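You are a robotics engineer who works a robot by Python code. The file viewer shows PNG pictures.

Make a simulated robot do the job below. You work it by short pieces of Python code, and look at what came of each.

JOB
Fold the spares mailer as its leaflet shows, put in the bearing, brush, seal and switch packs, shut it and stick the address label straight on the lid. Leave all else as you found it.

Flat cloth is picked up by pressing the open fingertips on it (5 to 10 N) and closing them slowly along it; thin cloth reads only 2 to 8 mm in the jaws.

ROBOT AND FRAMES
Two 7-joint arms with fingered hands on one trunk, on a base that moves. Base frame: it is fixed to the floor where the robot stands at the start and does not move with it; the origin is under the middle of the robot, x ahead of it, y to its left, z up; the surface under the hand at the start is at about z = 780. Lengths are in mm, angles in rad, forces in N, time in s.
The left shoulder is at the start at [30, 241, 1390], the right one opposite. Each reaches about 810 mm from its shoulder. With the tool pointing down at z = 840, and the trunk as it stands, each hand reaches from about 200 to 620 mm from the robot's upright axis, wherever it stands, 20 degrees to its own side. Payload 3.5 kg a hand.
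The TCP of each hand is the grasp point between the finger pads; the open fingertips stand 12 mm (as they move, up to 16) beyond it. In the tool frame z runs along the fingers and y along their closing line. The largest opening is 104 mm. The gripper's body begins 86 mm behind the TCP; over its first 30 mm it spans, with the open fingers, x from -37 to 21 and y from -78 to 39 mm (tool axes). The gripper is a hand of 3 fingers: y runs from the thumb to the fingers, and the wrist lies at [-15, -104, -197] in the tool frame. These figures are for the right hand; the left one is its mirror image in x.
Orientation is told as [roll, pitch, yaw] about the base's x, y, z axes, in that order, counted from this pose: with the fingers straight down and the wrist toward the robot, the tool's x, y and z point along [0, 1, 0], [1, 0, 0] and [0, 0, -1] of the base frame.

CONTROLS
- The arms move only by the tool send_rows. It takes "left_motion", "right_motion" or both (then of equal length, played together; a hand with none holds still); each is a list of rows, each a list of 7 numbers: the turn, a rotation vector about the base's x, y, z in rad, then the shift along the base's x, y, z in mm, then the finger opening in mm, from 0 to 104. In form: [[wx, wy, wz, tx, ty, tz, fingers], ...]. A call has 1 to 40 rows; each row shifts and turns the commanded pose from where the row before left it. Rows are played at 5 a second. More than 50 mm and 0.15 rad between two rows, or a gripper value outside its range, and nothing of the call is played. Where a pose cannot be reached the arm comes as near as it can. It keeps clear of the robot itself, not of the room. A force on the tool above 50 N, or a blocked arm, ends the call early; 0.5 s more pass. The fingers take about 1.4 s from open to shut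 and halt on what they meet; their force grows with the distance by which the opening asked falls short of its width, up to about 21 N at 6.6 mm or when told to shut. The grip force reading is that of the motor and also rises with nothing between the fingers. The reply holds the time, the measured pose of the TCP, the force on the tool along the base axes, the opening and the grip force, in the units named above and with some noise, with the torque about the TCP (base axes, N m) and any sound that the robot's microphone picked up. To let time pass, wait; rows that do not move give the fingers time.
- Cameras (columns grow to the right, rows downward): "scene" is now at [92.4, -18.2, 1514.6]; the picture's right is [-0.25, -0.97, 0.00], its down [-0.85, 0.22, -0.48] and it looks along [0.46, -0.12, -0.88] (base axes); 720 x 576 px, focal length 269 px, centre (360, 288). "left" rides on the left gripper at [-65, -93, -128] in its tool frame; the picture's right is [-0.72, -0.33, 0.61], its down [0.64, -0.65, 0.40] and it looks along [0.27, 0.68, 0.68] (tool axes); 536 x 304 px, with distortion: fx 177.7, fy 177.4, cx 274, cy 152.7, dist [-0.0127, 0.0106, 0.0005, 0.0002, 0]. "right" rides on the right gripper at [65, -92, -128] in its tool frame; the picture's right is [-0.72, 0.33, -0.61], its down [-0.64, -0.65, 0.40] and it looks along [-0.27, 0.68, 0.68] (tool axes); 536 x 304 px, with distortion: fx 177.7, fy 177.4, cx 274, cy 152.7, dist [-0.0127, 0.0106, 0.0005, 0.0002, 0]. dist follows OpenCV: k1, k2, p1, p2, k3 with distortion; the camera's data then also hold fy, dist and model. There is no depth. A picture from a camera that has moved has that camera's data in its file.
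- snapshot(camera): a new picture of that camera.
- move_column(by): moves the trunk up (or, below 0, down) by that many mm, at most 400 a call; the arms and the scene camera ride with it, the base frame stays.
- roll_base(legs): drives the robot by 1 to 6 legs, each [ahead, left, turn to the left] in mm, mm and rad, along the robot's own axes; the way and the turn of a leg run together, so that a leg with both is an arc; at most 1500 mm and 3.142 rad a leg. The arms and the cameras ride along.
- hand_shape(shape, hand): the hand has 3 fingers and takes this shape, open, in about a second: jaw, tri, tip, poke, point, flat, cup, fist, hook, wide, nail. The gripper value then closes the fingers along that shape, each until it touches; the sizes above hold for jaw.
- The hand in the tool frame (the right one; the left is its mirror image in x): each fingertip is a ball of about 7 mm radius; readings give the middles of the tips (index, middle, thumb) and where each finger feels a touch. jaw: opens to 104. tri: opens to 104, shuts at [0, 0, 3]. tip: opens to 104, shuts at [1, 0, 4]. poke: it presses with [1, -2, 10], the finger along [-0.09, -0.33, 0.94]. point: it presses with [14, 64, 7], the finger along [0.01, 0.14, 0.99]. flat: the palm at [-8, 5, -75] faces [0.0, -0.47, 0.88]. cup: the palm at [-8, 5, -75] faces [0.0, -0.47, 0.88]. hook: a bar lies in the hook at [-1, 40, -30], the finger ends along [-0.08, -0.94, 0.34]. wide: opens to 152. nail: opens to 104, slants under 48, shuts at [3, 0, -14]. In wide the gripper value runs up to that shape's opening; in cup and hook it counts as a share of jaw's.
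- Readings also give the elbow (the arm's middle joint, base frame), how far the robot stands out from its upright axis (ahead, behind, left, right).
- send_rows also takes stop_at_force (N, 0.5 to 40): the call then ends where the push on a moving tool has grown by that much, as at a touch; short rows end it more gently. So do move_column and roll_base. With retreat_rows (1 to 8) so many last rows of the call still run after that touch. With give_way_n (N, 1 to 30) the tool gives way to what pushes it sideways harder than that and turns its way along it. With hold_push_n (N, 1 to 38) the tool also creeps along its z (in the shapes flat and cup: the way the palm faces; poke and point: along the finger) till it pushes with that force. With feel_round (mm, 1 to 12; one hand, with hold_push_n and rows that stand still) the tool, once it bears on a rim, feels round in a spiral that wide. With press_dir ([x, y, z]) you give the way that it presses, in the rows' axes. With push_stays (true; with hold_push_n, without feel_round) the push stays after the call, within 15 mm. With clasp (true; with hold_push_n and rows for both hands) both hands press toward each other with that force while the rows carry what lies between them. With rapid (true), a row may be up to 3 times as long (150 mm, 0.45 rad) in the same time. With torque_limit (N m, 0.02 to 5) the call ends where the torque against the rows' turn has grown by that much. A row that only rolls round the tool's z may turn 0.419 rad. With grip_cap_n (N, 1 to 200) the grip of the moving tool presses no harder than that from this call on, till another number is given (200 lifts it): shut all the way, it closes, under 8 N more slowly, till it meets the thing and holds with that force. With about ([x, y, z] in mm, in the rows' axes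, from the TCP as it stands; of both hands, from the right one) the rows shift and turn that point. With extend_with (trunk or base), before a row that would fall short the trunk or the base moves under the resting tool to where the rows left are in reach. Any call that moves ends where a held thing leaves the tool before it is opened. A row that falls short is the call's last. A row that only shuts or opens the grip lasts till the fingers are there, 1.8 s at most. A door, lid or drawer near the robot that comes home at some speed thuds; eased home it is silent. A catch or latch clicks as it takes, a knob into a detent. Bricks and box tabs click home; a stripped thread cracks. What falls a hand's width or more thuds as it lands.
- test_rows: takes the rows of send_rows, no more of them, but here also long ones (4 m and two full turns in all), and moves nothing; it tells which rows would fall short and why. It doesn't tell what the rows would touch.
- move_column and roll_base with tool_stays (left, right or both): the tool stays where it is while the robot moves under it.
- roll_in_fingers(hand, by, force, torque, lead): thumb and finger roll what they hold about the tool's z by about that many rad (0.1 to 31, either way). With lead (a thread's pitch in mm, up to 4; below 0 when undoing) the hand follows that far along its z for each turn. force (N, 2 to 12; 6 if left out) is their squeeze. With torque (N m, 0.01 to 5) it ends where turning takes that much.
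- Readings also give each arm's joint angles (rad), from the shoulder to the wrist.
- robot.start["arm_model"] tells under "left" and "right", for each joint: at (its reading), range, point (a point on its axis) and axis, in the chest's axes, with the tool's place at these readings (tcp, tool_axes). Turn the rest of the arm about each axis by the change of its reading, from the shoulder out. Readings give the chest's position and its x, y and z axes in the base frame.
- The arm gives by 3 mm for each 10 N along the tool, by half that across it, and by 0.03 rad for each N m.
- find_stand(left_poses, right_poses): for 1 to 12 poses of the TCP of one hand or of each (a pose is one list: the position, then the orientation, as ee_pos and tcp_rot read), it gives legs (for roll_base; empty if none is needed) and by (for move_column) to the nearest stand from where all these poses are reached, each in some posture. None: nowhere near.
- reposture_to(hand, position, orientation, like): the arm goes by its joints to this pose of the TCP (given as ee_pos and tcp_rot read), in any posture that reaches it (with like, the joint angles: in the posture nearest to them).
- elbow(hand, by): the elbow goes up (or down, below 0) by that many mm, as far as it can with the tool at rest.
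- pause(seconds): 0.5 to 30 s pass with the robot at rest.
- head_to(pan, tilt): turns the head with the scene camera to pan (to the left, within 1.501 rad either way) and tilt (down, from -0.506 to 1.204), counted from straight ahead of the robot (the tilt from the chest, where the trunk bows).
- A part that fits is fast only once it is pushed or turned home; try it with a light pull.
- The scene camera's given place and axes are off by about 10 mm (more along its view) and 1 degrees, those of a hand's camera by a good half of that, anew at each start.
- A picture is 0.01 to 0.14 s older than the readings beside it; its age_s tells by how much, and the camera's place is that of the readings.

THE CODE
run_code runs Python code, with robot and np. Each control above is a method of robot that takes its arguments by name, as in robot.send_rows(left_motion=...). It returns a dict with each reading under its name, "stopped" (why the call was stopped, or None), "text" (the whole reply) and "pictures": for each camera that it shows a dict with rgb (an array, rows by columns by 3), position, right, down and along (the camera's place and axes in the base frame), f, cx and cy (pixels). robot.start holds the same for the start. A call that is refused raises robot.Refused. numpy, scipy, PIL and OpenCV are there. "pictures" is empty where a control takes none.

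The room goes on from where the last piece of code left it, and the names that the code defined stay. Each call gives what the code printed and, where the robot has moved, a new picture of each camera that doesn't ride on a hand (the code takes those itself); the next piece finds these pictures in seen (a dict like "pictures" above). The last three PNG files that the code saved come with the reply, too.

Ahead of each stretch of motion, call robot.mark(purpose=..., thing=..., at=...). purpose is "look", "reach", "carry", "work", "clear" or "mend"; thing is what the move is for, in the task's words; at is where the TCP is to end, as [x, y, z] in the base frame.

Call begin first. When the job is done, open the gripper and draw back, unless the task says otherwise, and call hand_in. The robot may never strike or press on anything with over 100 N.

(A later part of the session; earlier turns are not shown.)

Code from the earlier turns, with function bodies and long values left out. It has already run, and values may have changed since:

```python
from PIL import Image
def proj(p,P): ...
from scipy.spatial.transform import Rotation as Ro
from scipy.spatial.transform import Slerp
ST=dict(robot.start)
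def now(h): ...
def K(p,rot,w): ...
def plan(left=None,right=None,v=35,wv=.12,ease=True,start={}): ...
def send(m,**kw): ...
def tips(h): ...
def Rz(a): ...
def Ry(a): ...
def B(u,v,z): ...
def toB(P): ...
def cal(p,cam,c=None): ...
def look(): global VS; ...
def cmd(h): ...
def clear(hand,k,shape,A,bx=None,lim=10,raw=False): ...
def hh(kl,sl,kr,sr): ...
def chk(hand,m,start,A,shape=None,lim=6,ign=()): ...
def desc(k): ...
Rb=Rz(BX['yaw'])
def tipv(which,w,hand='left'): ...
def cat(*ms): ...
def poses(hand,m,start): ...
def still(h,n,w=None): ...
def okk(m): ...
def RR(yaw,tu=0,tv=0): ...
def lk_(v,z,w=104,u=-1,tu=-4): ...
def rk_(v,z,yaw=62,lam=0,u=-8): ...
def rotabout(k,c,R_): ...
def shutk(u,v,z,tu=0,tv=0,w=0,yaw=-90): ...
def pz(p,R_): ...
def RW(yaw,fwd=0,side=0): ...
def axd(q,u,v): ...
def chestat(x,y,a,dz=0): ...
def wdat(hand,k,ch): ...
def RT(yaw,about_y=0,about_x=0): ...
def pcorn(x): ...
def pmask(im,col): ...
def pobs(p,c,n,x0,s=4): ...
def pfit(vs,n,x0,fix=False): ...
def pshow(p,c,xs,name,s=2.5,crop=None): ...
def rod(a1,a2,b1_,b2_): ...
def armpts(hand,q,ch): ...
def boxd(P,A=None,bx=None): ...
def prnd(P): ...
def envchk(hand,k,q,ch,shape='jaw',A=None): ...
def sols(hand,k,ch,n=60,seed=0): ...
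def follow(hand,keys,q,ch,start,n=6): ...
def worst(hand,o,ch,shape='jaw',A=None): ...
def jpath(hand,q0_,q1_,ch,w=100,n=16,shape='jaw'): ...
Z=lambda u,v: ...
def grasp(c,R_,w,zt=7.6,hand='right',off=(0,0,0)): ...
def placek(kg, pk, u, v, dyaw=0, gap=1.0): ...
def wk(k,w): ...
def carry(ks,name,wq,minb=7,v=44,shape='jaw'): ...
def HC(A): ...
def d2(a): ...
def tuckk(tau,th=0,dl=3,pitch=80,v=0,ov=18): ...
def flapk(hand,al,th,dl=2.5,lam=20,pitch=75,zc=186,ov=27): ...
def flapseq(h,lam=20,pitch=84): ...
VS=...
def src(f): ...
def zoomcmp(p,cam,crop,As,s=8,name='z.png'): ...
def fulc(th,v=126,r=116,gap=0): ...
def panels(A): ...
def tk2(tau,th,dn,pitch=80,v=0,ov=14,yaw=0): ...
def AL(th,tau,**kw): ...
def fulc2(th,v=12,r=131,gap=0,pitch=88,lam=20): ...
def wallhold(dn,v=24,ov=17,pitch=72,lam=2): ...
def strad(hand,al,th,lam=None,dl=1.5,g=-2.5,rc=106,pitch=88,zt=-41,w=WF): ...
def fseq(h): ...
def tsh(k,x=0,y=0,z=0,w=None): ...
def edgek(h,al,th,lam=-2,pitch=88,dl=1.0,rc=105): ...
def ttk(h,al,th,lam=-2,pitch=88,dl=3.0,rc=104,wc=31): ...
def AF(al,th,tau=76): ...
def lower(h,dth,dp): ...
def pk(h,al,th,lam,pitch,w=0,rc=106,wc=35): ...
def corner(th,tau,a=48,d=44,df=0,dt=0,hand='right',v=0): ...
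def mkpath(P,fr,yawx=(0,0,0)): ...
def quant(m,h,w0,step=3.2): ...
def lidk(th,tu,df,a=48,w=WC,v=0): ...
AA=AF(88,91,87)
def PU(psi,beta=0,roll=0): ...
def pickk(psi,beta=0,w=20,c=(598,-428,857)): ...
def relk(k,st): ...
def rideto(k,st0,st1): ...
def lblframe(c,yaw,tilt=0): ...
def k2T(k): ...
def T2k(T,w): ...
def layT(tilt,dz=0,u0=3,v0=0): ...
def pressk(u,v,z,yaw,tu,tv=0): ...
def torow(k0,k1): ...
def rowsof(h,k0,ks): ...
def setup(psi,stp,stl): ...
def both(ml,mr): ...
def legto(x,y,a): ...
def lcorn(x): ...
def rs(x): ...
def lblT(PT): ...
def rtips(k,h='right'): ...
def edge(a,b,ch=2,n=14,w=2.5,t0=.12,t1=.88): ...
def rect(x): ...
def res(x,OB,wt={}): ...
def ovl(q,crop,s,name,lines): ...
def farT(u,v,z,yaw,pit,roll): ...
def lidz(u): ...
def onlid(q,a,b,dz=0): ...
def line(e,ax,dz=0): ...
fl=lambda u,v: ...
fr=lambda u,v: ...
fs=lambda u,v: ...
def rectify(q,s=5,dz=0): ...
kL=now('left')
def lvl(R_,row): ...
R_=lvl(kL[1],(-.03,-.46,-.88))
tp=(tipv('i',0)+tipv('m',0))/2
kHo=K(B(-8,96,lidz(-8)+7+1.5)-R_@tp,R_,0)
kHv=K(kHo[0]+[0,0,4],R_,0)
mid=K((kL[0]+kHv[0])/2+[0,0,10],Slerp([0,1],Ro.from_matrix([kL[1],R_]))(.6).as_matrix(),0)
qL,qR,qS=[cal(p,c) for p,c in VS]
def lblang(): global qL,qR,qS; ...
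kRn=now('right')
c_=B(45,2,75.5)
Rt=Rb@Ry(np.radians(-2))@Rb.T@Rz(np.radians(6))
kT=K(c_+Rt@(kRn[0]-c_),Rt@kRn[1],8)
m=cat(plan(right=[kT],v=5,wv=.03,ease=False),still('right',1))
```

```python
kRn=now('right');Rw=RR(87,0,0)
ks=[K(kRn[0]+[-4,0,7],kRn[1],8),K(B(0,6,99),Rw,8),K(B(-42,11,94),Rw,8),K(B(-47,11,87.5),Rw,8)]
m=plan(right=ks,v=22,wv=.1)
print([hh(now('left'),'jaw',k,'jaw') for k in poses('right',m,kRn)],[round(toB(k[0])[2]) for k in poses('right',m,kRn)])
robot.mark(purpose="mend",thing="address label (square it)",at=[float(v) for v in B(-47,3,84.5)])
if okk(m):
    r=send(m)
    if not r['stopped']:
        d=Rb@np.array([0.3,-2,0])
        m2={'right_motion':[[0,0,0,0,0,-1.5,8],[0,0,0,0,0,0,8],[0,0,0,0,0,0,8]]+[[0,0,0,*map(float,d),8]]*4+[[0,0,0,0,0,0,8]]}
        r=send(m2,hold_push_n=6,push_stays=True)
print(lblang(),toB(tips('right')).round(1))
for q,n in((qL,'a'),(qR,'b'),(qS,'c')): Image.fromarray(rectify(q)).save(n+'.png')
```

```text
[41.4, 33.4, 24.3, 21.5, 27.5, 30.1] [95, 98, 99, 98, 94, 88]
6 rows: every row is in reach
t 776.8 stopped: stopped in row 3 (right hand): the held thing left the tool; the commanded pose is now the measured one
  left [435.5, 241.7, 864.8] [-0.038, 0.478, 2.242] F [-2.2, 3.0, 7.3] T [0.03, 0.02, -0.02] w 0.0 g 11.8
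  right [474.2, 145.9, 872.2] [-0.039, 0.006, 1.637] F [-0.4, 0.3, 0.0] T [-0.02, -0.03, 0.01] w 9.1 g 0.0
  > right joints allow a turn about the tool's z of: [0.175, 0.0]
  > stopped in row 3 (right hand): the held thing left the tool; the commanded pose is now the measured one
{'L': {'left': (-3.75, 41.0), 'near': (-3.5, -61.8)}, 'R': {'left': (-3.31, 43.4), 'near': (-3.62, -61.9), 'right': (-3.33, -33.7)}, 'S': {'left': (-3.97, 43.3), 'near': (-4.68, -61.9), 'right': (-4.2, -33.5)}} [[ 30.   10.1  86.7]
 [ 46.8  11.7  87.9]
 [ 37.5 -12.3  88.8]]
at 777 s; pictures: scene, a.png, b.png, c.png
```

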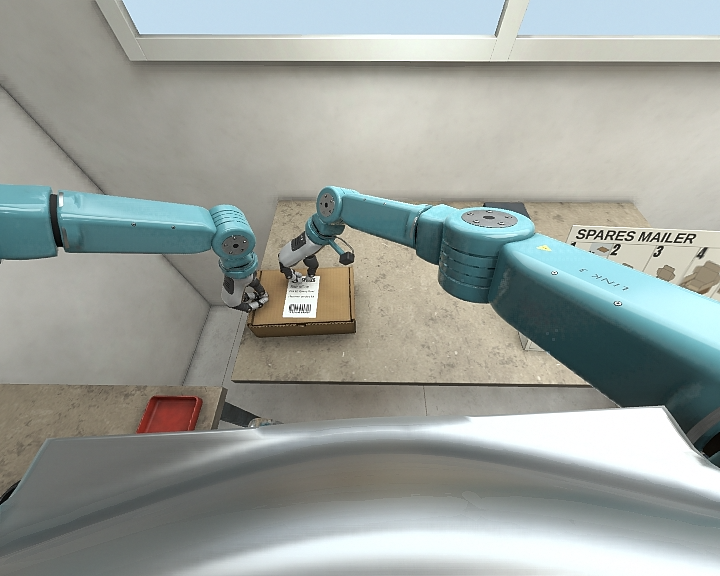

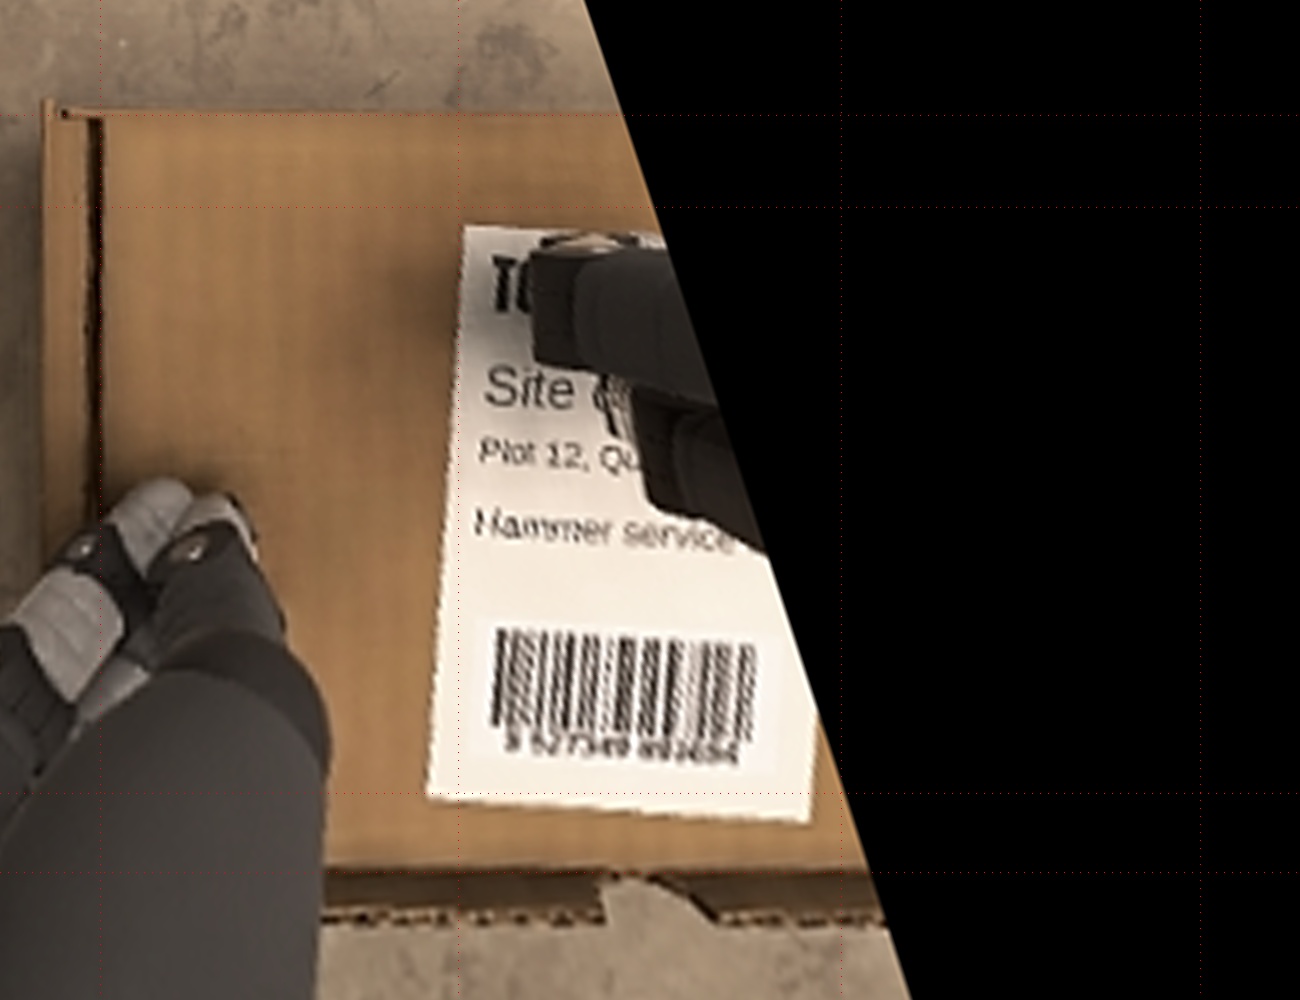

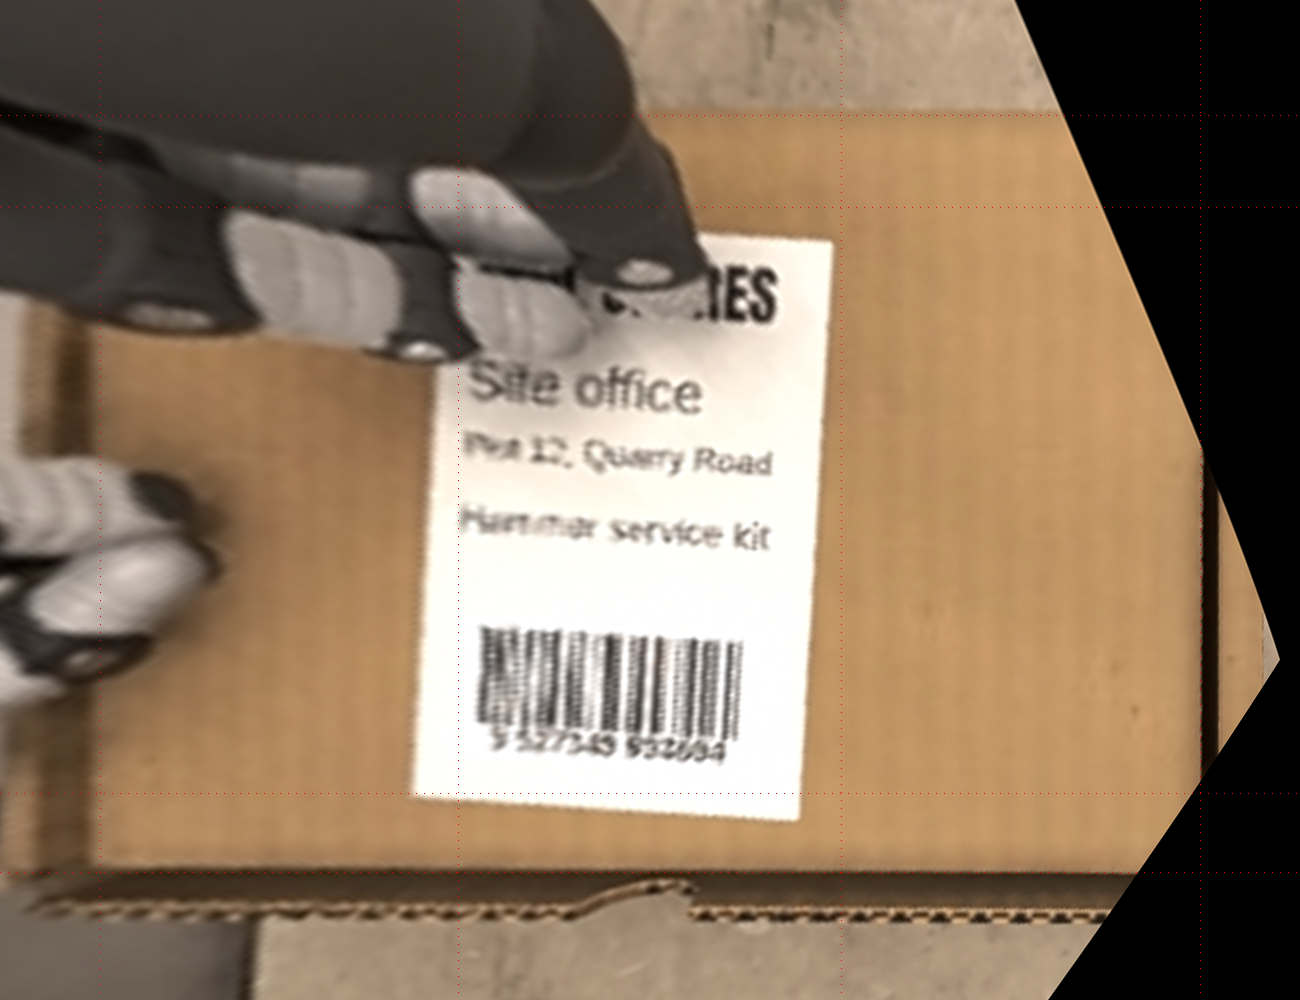

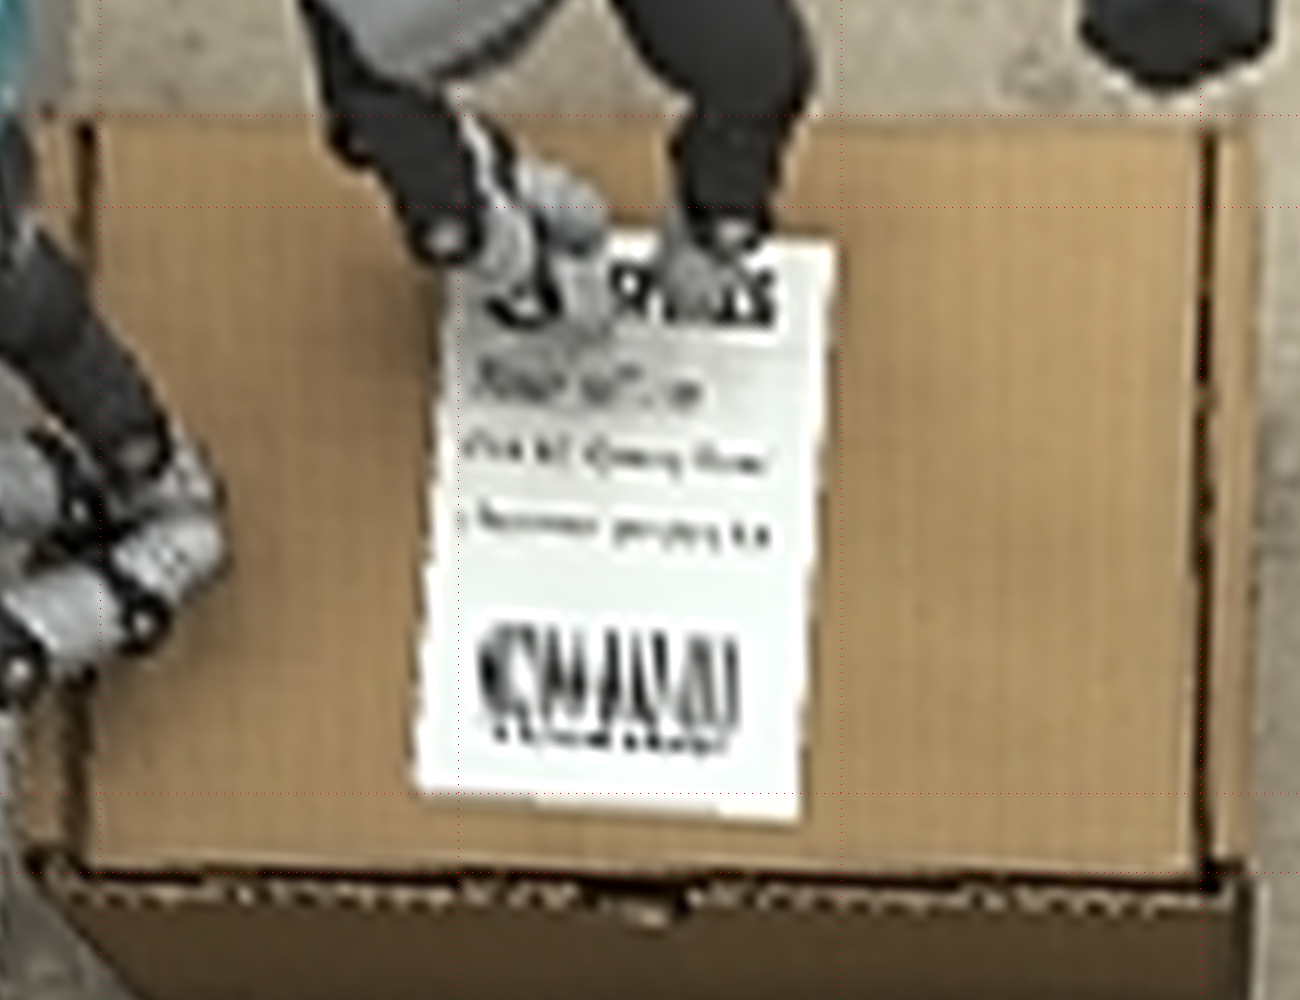

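```python
kRn=now('right')
ks=[K(B(0,6,97),Rw,8),K(B(-42,11,93),Rw,8),K(B(-47,11,87.5),Rw,8)]
m=plan(right=ks,v=22,wv=.1)
robot.mark(purpose="mend",thing="address label (square it)",at=[float(v) for v in B(-47,3,84.5)])
if okk(m):
    r=send(m)
    if not r['stopped']:
        d=Rb@np.array([0.3,-2,0])
        m2={'right_motion':[[0,0,0,0,0,-1.5,8],[0,0,0,0,0,0,8],[0,0,0,0,0,0,8]]+[[0,0,0,*map(float,d),8]]*4+[[0,0,0,0,0,0,8]]}
        r=send(m2,hold_push_n=6,push_stays=True)
print(lblang(),toB(tips('right')).round(1))
for q,n in((qL,'a'),(qR,'b'),(qS,'c')): Image.fromarray(rectify(q)).save(n+'.png')
```

```text
6 rows: every row is in reach
t 778.4 stopped: None
  left [435.6, 241.4, 864.8] [-0.037, 0.477, 2.242] F [-2.1, 1.6, 8.3] T [0.02, -0.04, -0.01] w 0.0 g 11.6
  right [392.2, 155.9, 866.5] [0.002, -0.003, 1.5] F [-0.5, -0.2, -0.5] T [-0.03, 0.04, -0.01] w 9.1 g 0.1
  > right joints allow a turn about the tool's z of: [0.0, -0.698]
t 780.4 stopped: None
  left [434.3, 240.8, 864.5] [-0.037, 0.477, 2.242] F [-2.4, 1.7, 7.5] T [0.04, 0.0, -0.01] w 0.0 g 11.9
  right [393.8, 149.9, 863.7] [0.002, -0.008, 1.501] F [-0.4, 0.9, 8.0] T [-0.09, 0.02, -0.02] w 7.0 g 0.1
  > right_touch: [-, [-14.8, 8.8, 12.0], [4.9, -15.2, 12.9]]
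  > right joints allow a turn about the tool's z of: [0.0, -0.698]
{'L': {'left': (-3.73, 41.2), 'near': (-3.53, -61.3)}, 'R': {'left': (-3.9, 40.3), 'near': (-3.54, -62.4), 'right': (-3.68, -34.3)}, 'S': {'left': (-7.56, 38.6), 'near': (-4.97, -62.1), 'right': (-3.95, -33.4)}} [[-49.2  13.3  78.6]
 [-32.3  12.6  79.1]
 [-44.3  -8.6  79.4]]
at 780 s; pictures: scene, a.png, b.png, c.png
```

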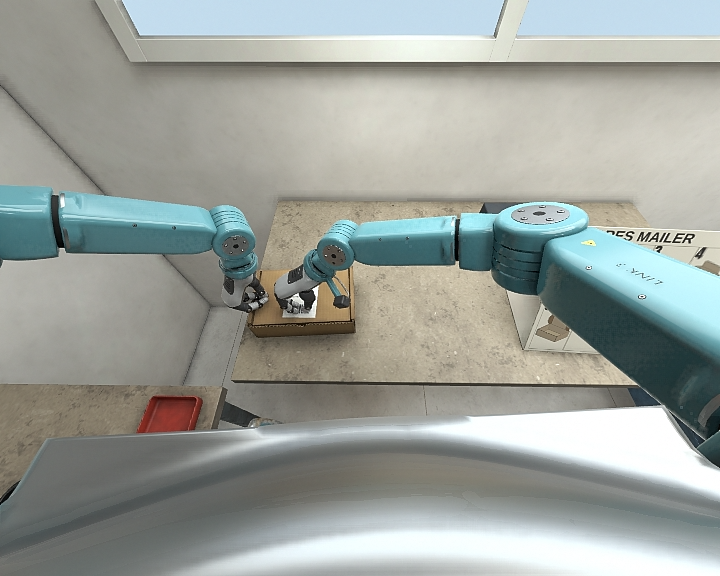

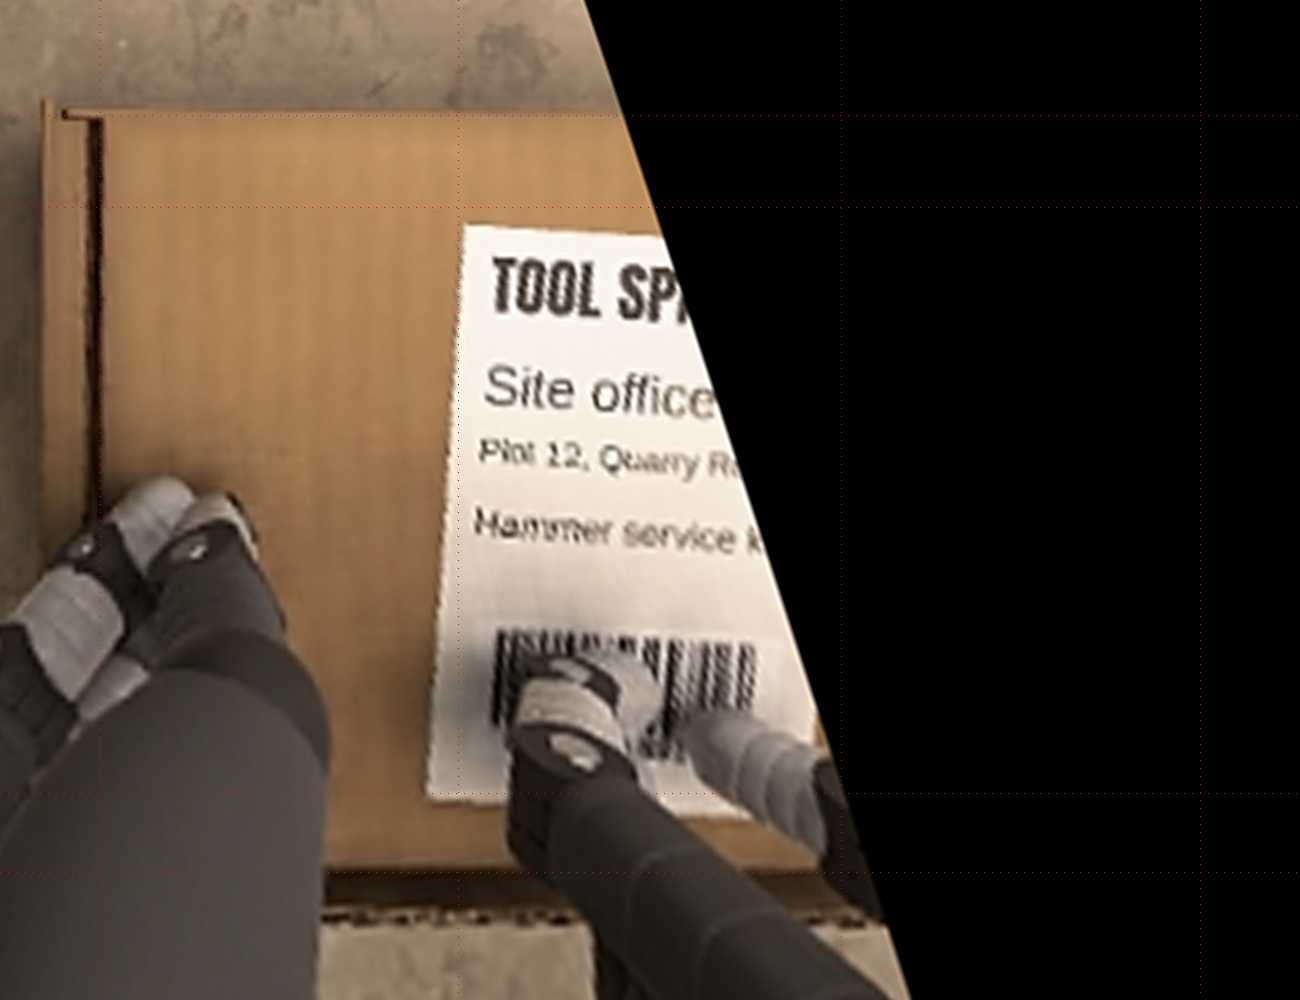

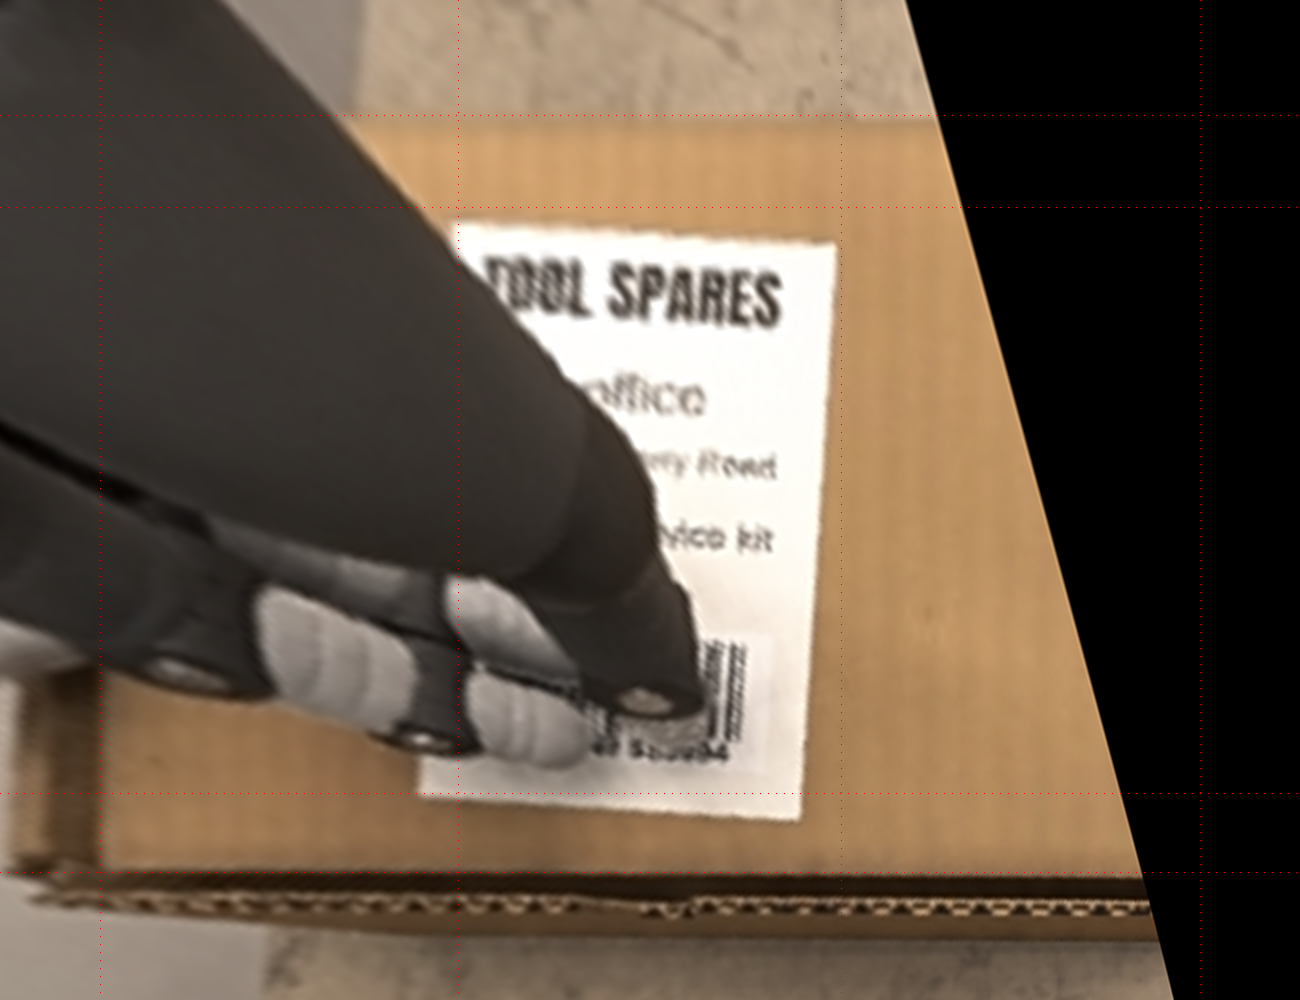

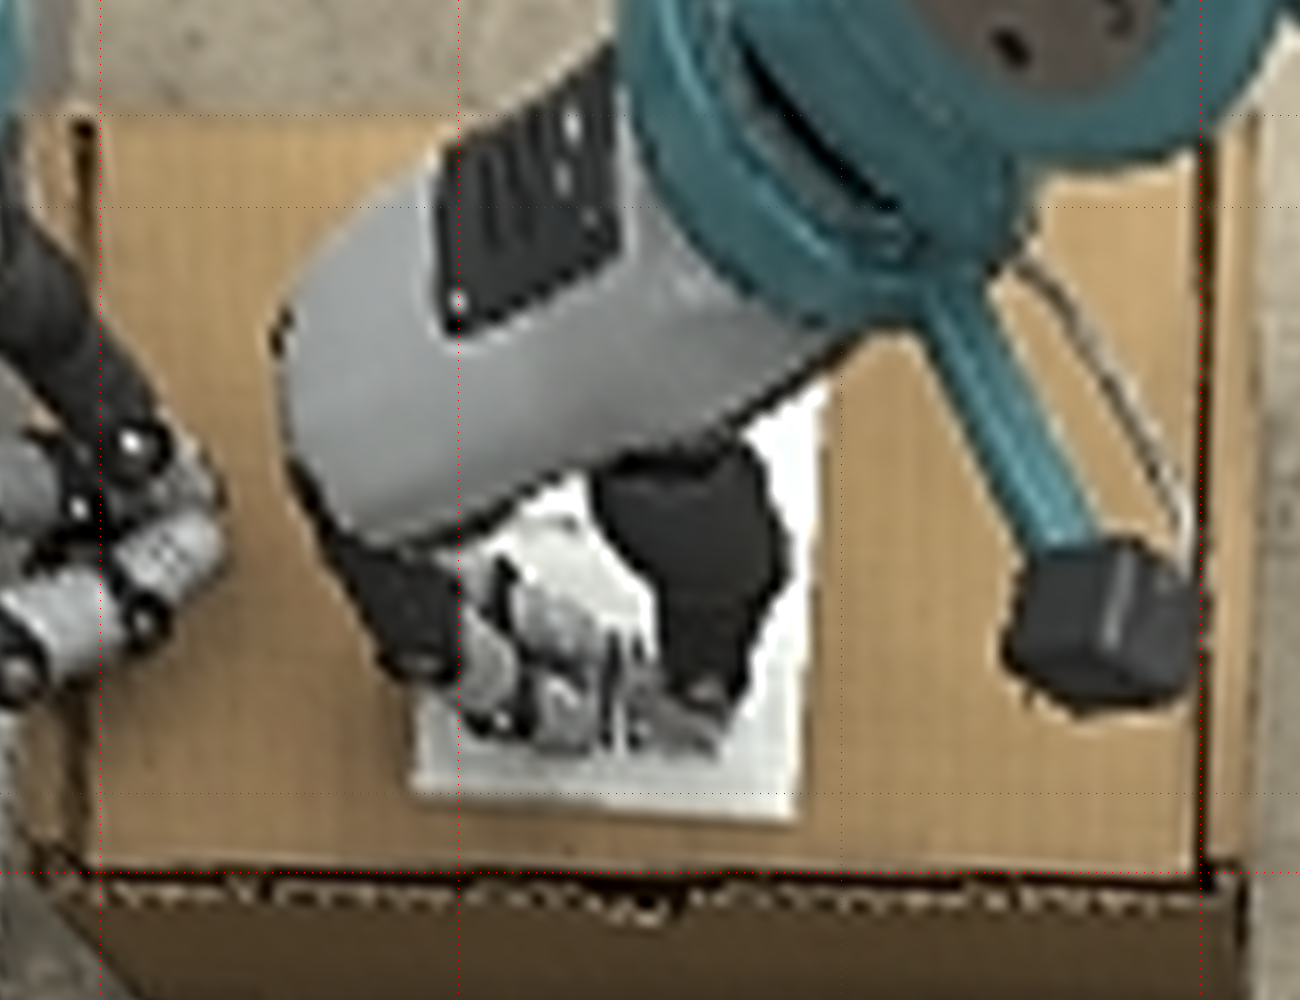

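```python
cl=lambda u:3.7-0.064*u
p0=now('right')[0];p1=B(39,cl(39),toB(p0)[2]+2.6);d=p1-p0;wt=np.array([.5,1,1,1,1,1,1,.5]);wt/=wt.sum()
m={'right_motion':[[0,0,0,*map(float,d*w_),8] for w_ in wt]}
robot.mark(purpose="work",thing="address label (smooth it down)",at=[float(v) for v in p1])
if okk(m): r=send(m,hold_push_n=6,push_stays=True)
print(lblang(),toB(tips('right')).round(1))
for q,n in((qL,'a'),(qR,'b')): Image.fromarray(rectify(q)).save(n+'.png')
```

```text
8 rows: every row is in reach
t 782.5 stopped: None
  left [434.3, 240.8, 864.3] [-0.039, 0.477, 2.242] F [-0.7, 2.1, 8.2] T [0.04, 0.0, -0.01] w 0.0 g 11.8
  right [475.8, 147.3, 866.8] [0.008, -0.004, 1.5] F [-2.4, -0.3, 8.7] T [-0.13, 0.05, -0.03] w 8.4 g 0.1
  > right_touch: [-, -, [4.2, -15.7, 12.0]]
  > right joints allow a turn about the tool's z of: [0.175, 0.0]
{'L': {'left': (-3.83, 41.0), 'near': (-3.6, -61.7)}, 'R': {'left': (-3.49, 41.8), 'near': (-3.75, -62.7), 'right': (-3.58, -34.6)}, 'S': {'left': (-3.96, 43.4), 'near': (-4.58, -61.7), 'right': (-3.8, -33.2)}} [[ 32.8  12.4  81.7]
 [ 49.7  11.7  82.1]
 [ 38.  -11.4  82.2]]
at 782 s; pictures: scene, a.png, b.png
```

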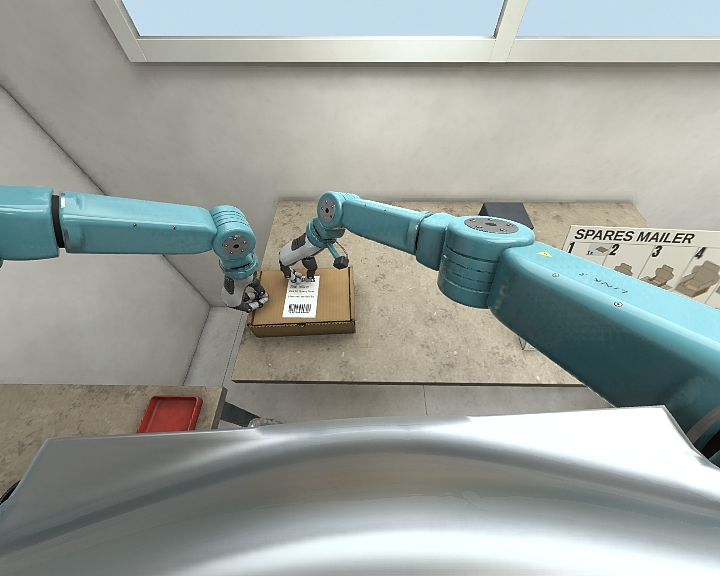

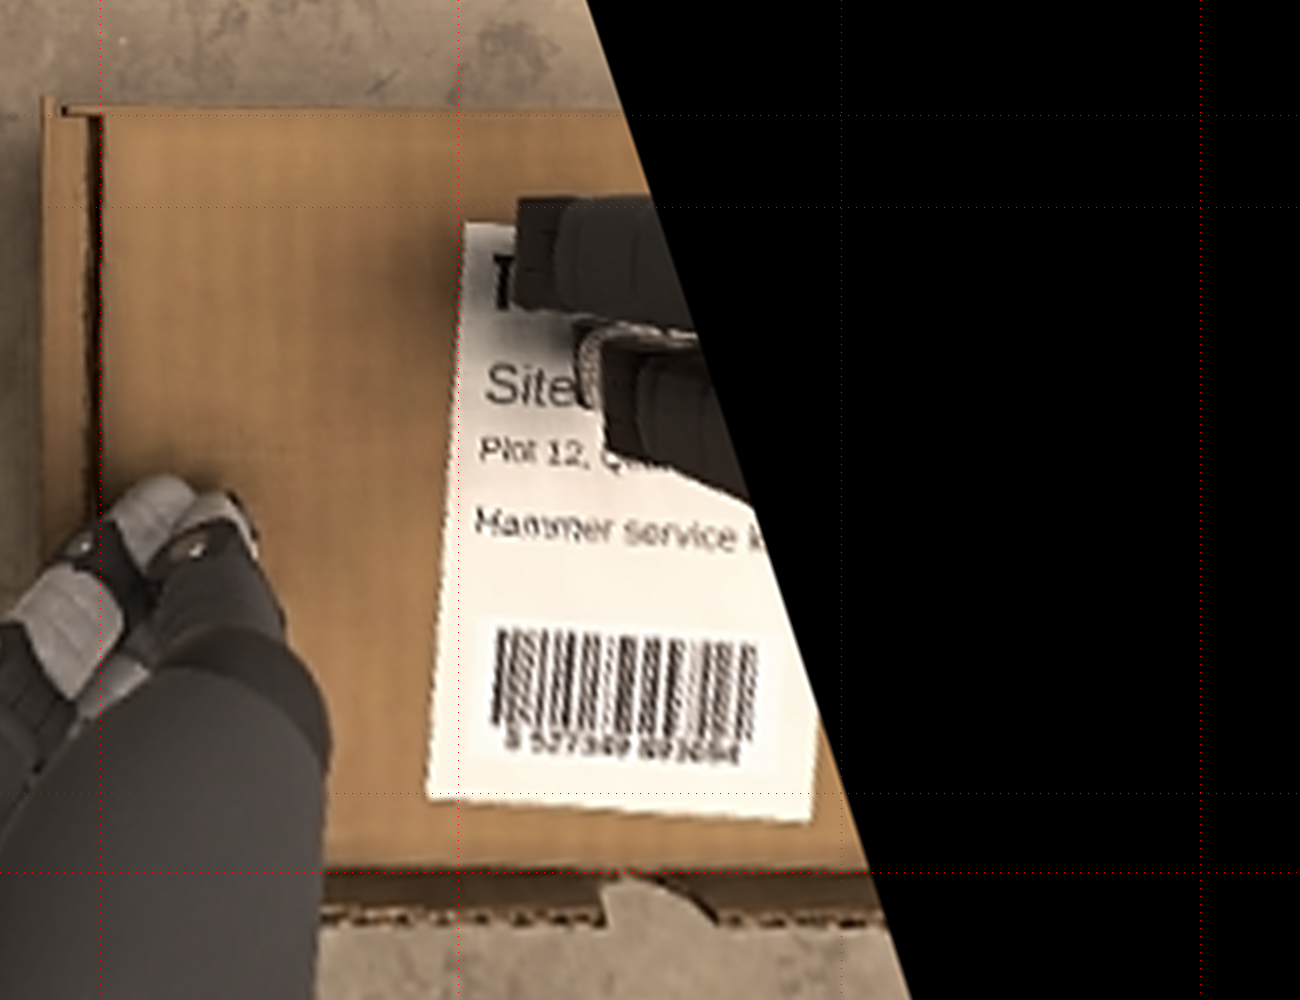

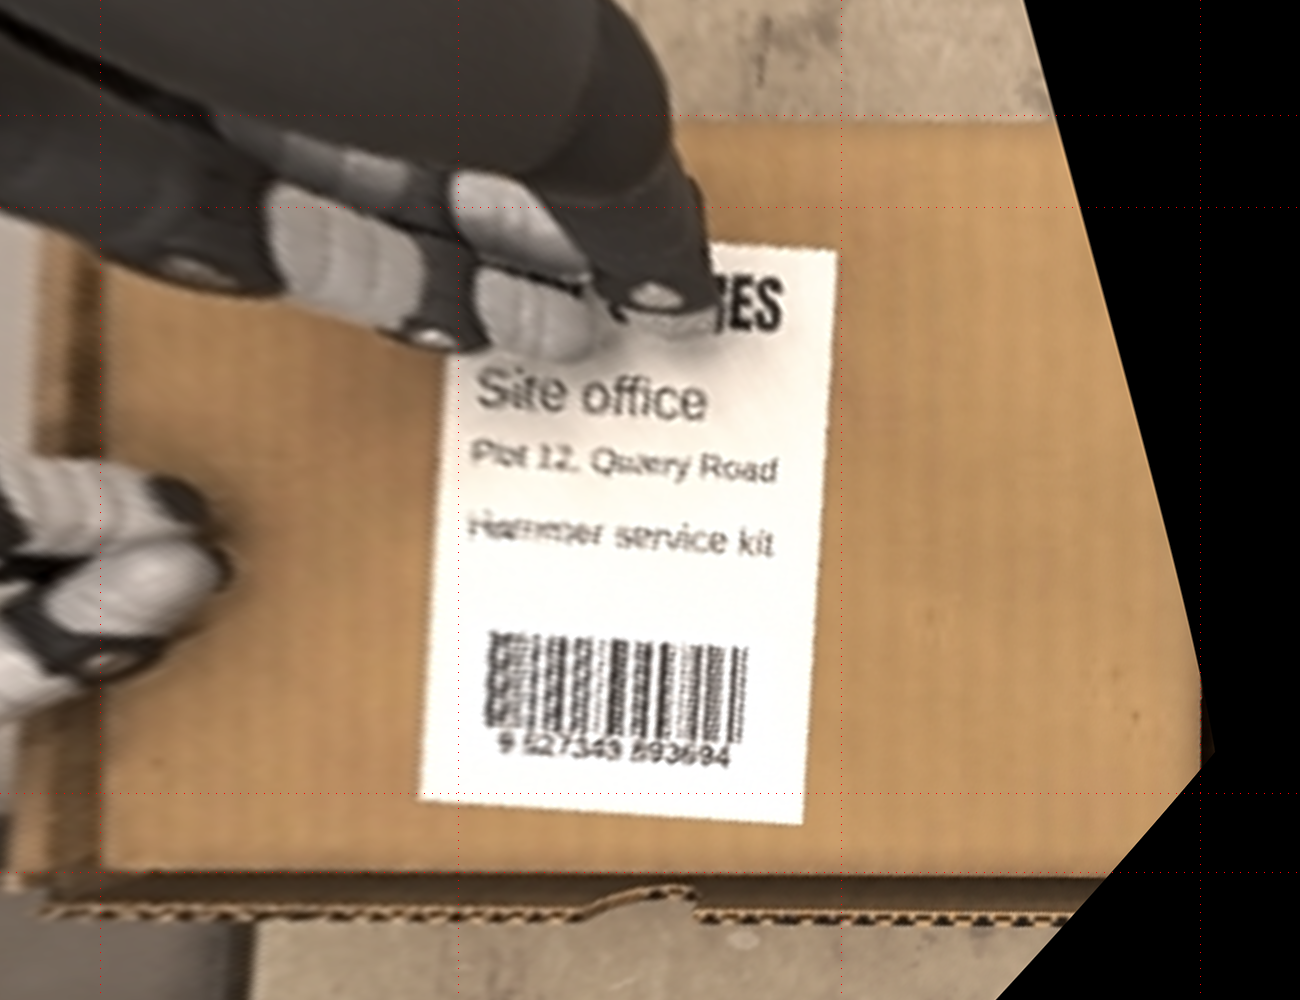

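```python
rv=(Rb@np.array([-0.018,0,0])).tolist();d=(Rb@np.array([1.,-0.5,0])).tolist()
m={'right_motion':[[*rv,*d,26],[0,0,0,0,0,0,44],[0,0,0,0,0,0,44],[0,0,0,0,0,0,44]]}
robot.mark(purpose="work",thing="address label (smooth it down)",at=[float(v) for v in now('right')[0]+d])
if okk(m): r=send(m,hold_push_n=7,push_stays=True)
print(toB(tips('right')).round(1),ST['right_fingertips'])
```

```text
4 rows: every row is in reach
t 785.0 stopped: None
  left [434.4, 240.8, 864.4] [-0.037, 0.477, 2.242] F [-2.1, 1.6, 7.7] T [0.04, 0.01, 0.01] w 0.0 g 12.3
  right [477.2, 149.8, 867.6] [-0.005, 0.006, 1.499] F [0.8, 1.7, 7.0] T [0.16, -0.1, 0.03] w 44.5 g 0.1
  > left_mean force: [-2.05, 0.87, 7.81]
  > right_mean force: [0.15, 3.17, 7.48]
  > right_touch: [-, [-11.0, 27.1, 11.9], -]
  > right joints allow a turn about the tool's z of: [0.175, 0.0]
[[ 35.5  32.8  82.1]
 [ 52.6  32.5  82.3]
 [ 38.  -26.5  82.9]] [[5.7, 28.7, 4.3], [-11.3, 29.3, 4.2], [0.3, -30.4, 3.9]]
at 785 s; pictures: scene
```

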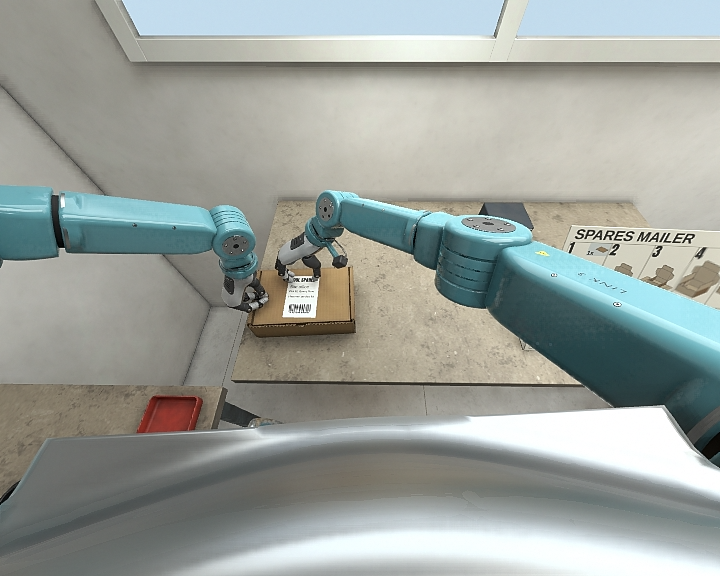

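```python
def stroke(u1,droll,n,F=9,w=44,dv=0):
    p0=now('right')[0];b0=toB(p0);p1=B(u1,cl(u1)+dv,b0[2]+0.03*(u1-b0[0]));d=p1-p0;wt=np.ones(n);wt[-1]=.6;wt[0]=.6;wt/=wt.sum()
    m={'right_motion':[[*map(float,Rb@[droll,0,0]*(i==0)),*map(float,d*w_),w] for i,w_ in enumerate(wt)]}
    robot.mark(purpose="work",thing="address label (smooth it down)",at=[float(v) for v in p1])
    if okk(m): r=send(m,hold_push_n=F,push_stays=True)
    print(toB(tips('right')).round(1))
stroke(24,0.008,3)
```

```text
3 rows: every row is in reach
t 786.1 stopped: None
  left [434.5, 240.8, 864.4] [-0.037, 0.477, 2.242] F [-2.2, 0.2, 8.0] T [0.02, 0.01, 0.02] w 0.0 g 11.7
  right [464.1, 146.1, 866.2] [-0.002, -0.003, 1.495] F [2.6, 0.3, 8.8] T [0.16, -0.11, -0.08] w 43.7 g 0.1
  > right_touch: [[9.9, 31.2, 11.6], [-13.0, 24.6, 11.4], [4.0, -33.4, 11.5]]
  > right joints allow a turn about the tool's z of: [0.175, -0.175]
[[ 22.6  28.9  81. ]
 [ 39.4  25.5  82.3]
 [ 24.8 -30.5  81.2]]
at 786 s; pictures: scene
```

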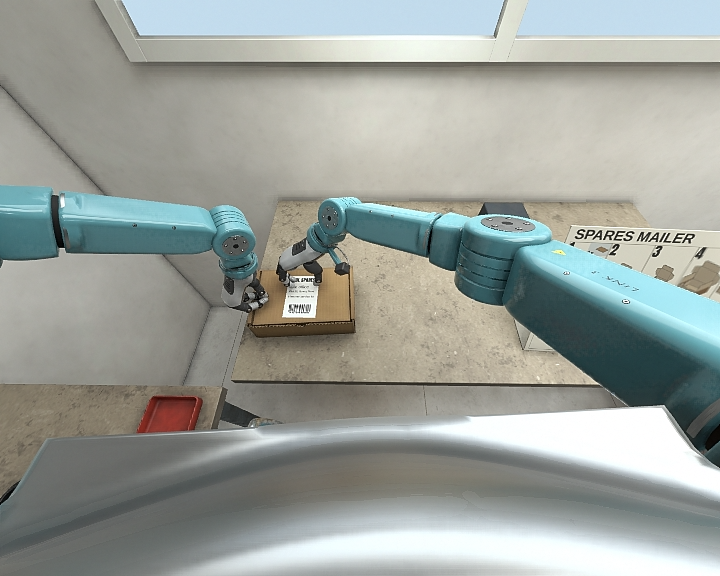

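```python
p0=now('right')[0];b0=toB(p0);p1=B(-6,cl(-6)+1,b0[2]-0.03*33);d=p1-p0
m={'right_motion':[[*map(float,Rb@[0.012,0,0]),0,0,0,44]]+[[0,0,0,*map(float,d*w_),44] for w_ in (.07,.18,.3,.3,.15)]}
robot.mark(purpose="work",thing="address label (smooth it down)",at=[float(v) for v in p1])
if okk(m): r=send(m,hold_push_n=9,push_stays=True)
print(toB(tips('right')).round(1))
```

```text
6 rows: every row is in reach
t 787.7 stopped: None
  left [434.5, 240.8, 864.4] [-0.037, 0.477, 2.242] F [-2.4, 1.1, 7.5] T [0.04, 0.0, 0.03] w 0.0 g 12.2
  right [431.3, 152.2, 865.7] [-0.011, -0.011, 1.493] F [2.6, -0.5, 9.4] T [0.13, -0.14, -0.08] w 44.4 g 0.1
  > right_touch: [-, [-11.7, 27.7, 12.2], [2.4, -33.7, 11.6]]
  > right joints allow a turn about the tool's z of: [0.175, -0.349]
[[-10.2  34.3  80.7]
 [  8.1  33.6  81. ]
 [ -6.7 -25.   82. ]]
at 788 s; pictures: scene
```

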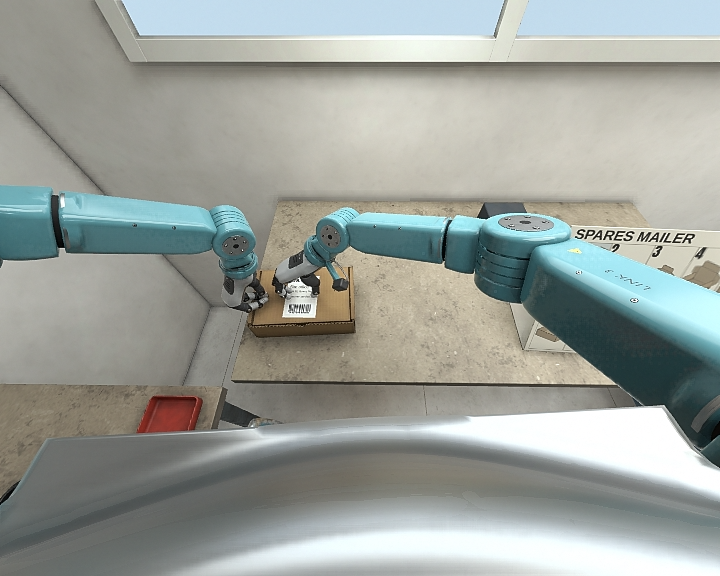

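```python
p0=now('right')[0];b0=toB(p0);p1=B(-53,cl(-53)+1,b0[2]-0.03*47+0.2);d=p1-p0
m={'right_motion':[[*map(float,Rb@[0.022,-0.03,0]),0,0,0,44]]+[[0,0,0,*map(float,d*w_),44] for w_ in (.1,.22,.28,.26,.14)]}
robot.mark(purpose="work",thing="address label (smooth it down)",at=[float(v) for v in p1])
if okk(m): r=send(m,hold_push_n=9,push_stays=True)
print(lblang(),toB(tips('right')).round(1))
for q,n in((qL,'a'),(qR,'b')): Image.fromarray(rectify(q)).save(n+'.png')
```

```text
6 rows: every row is in reach
t 789.3 stopped: None
  left [434.5, 240.8, 864.4] [-0.037, 0.477, 2.242] F [-3.1, 1.3, 7.0] T [0.03, 0.02, -0.02] w 0.0 g 12.1
  right [384.2, 155.7, 864.8] [-0.035, -0.028, 1.503] F [3.3, 0.0, 9.6] T [-0.32, 0.02, 0.11] w 43.4 g 0.1
  > right_touch: [-, -, [4.0, -32.9, 11.8]]
  > right joints allow a turn about the tool's z of: [0.0, -0.873]
{'L': {'left': (-1.8, 41.2), 'near': (-2.16, -61.9)}, 'R': {'left': (1.93, 41.4), 'near': (-3.73, -62.6), 'right': (-3.56, -34.1)}, 'S': {'left': (-6.0, 39.7), 'near': (-5.26, -62.0), 'right': (-1.64, -35.2)}} [[-57.5  36.8  80.1]
 [-40.5  35.8  80.6]
 [-54.6 -21.7  80. ]]
at 789 s; pictures: scene, a.png, b.png
```

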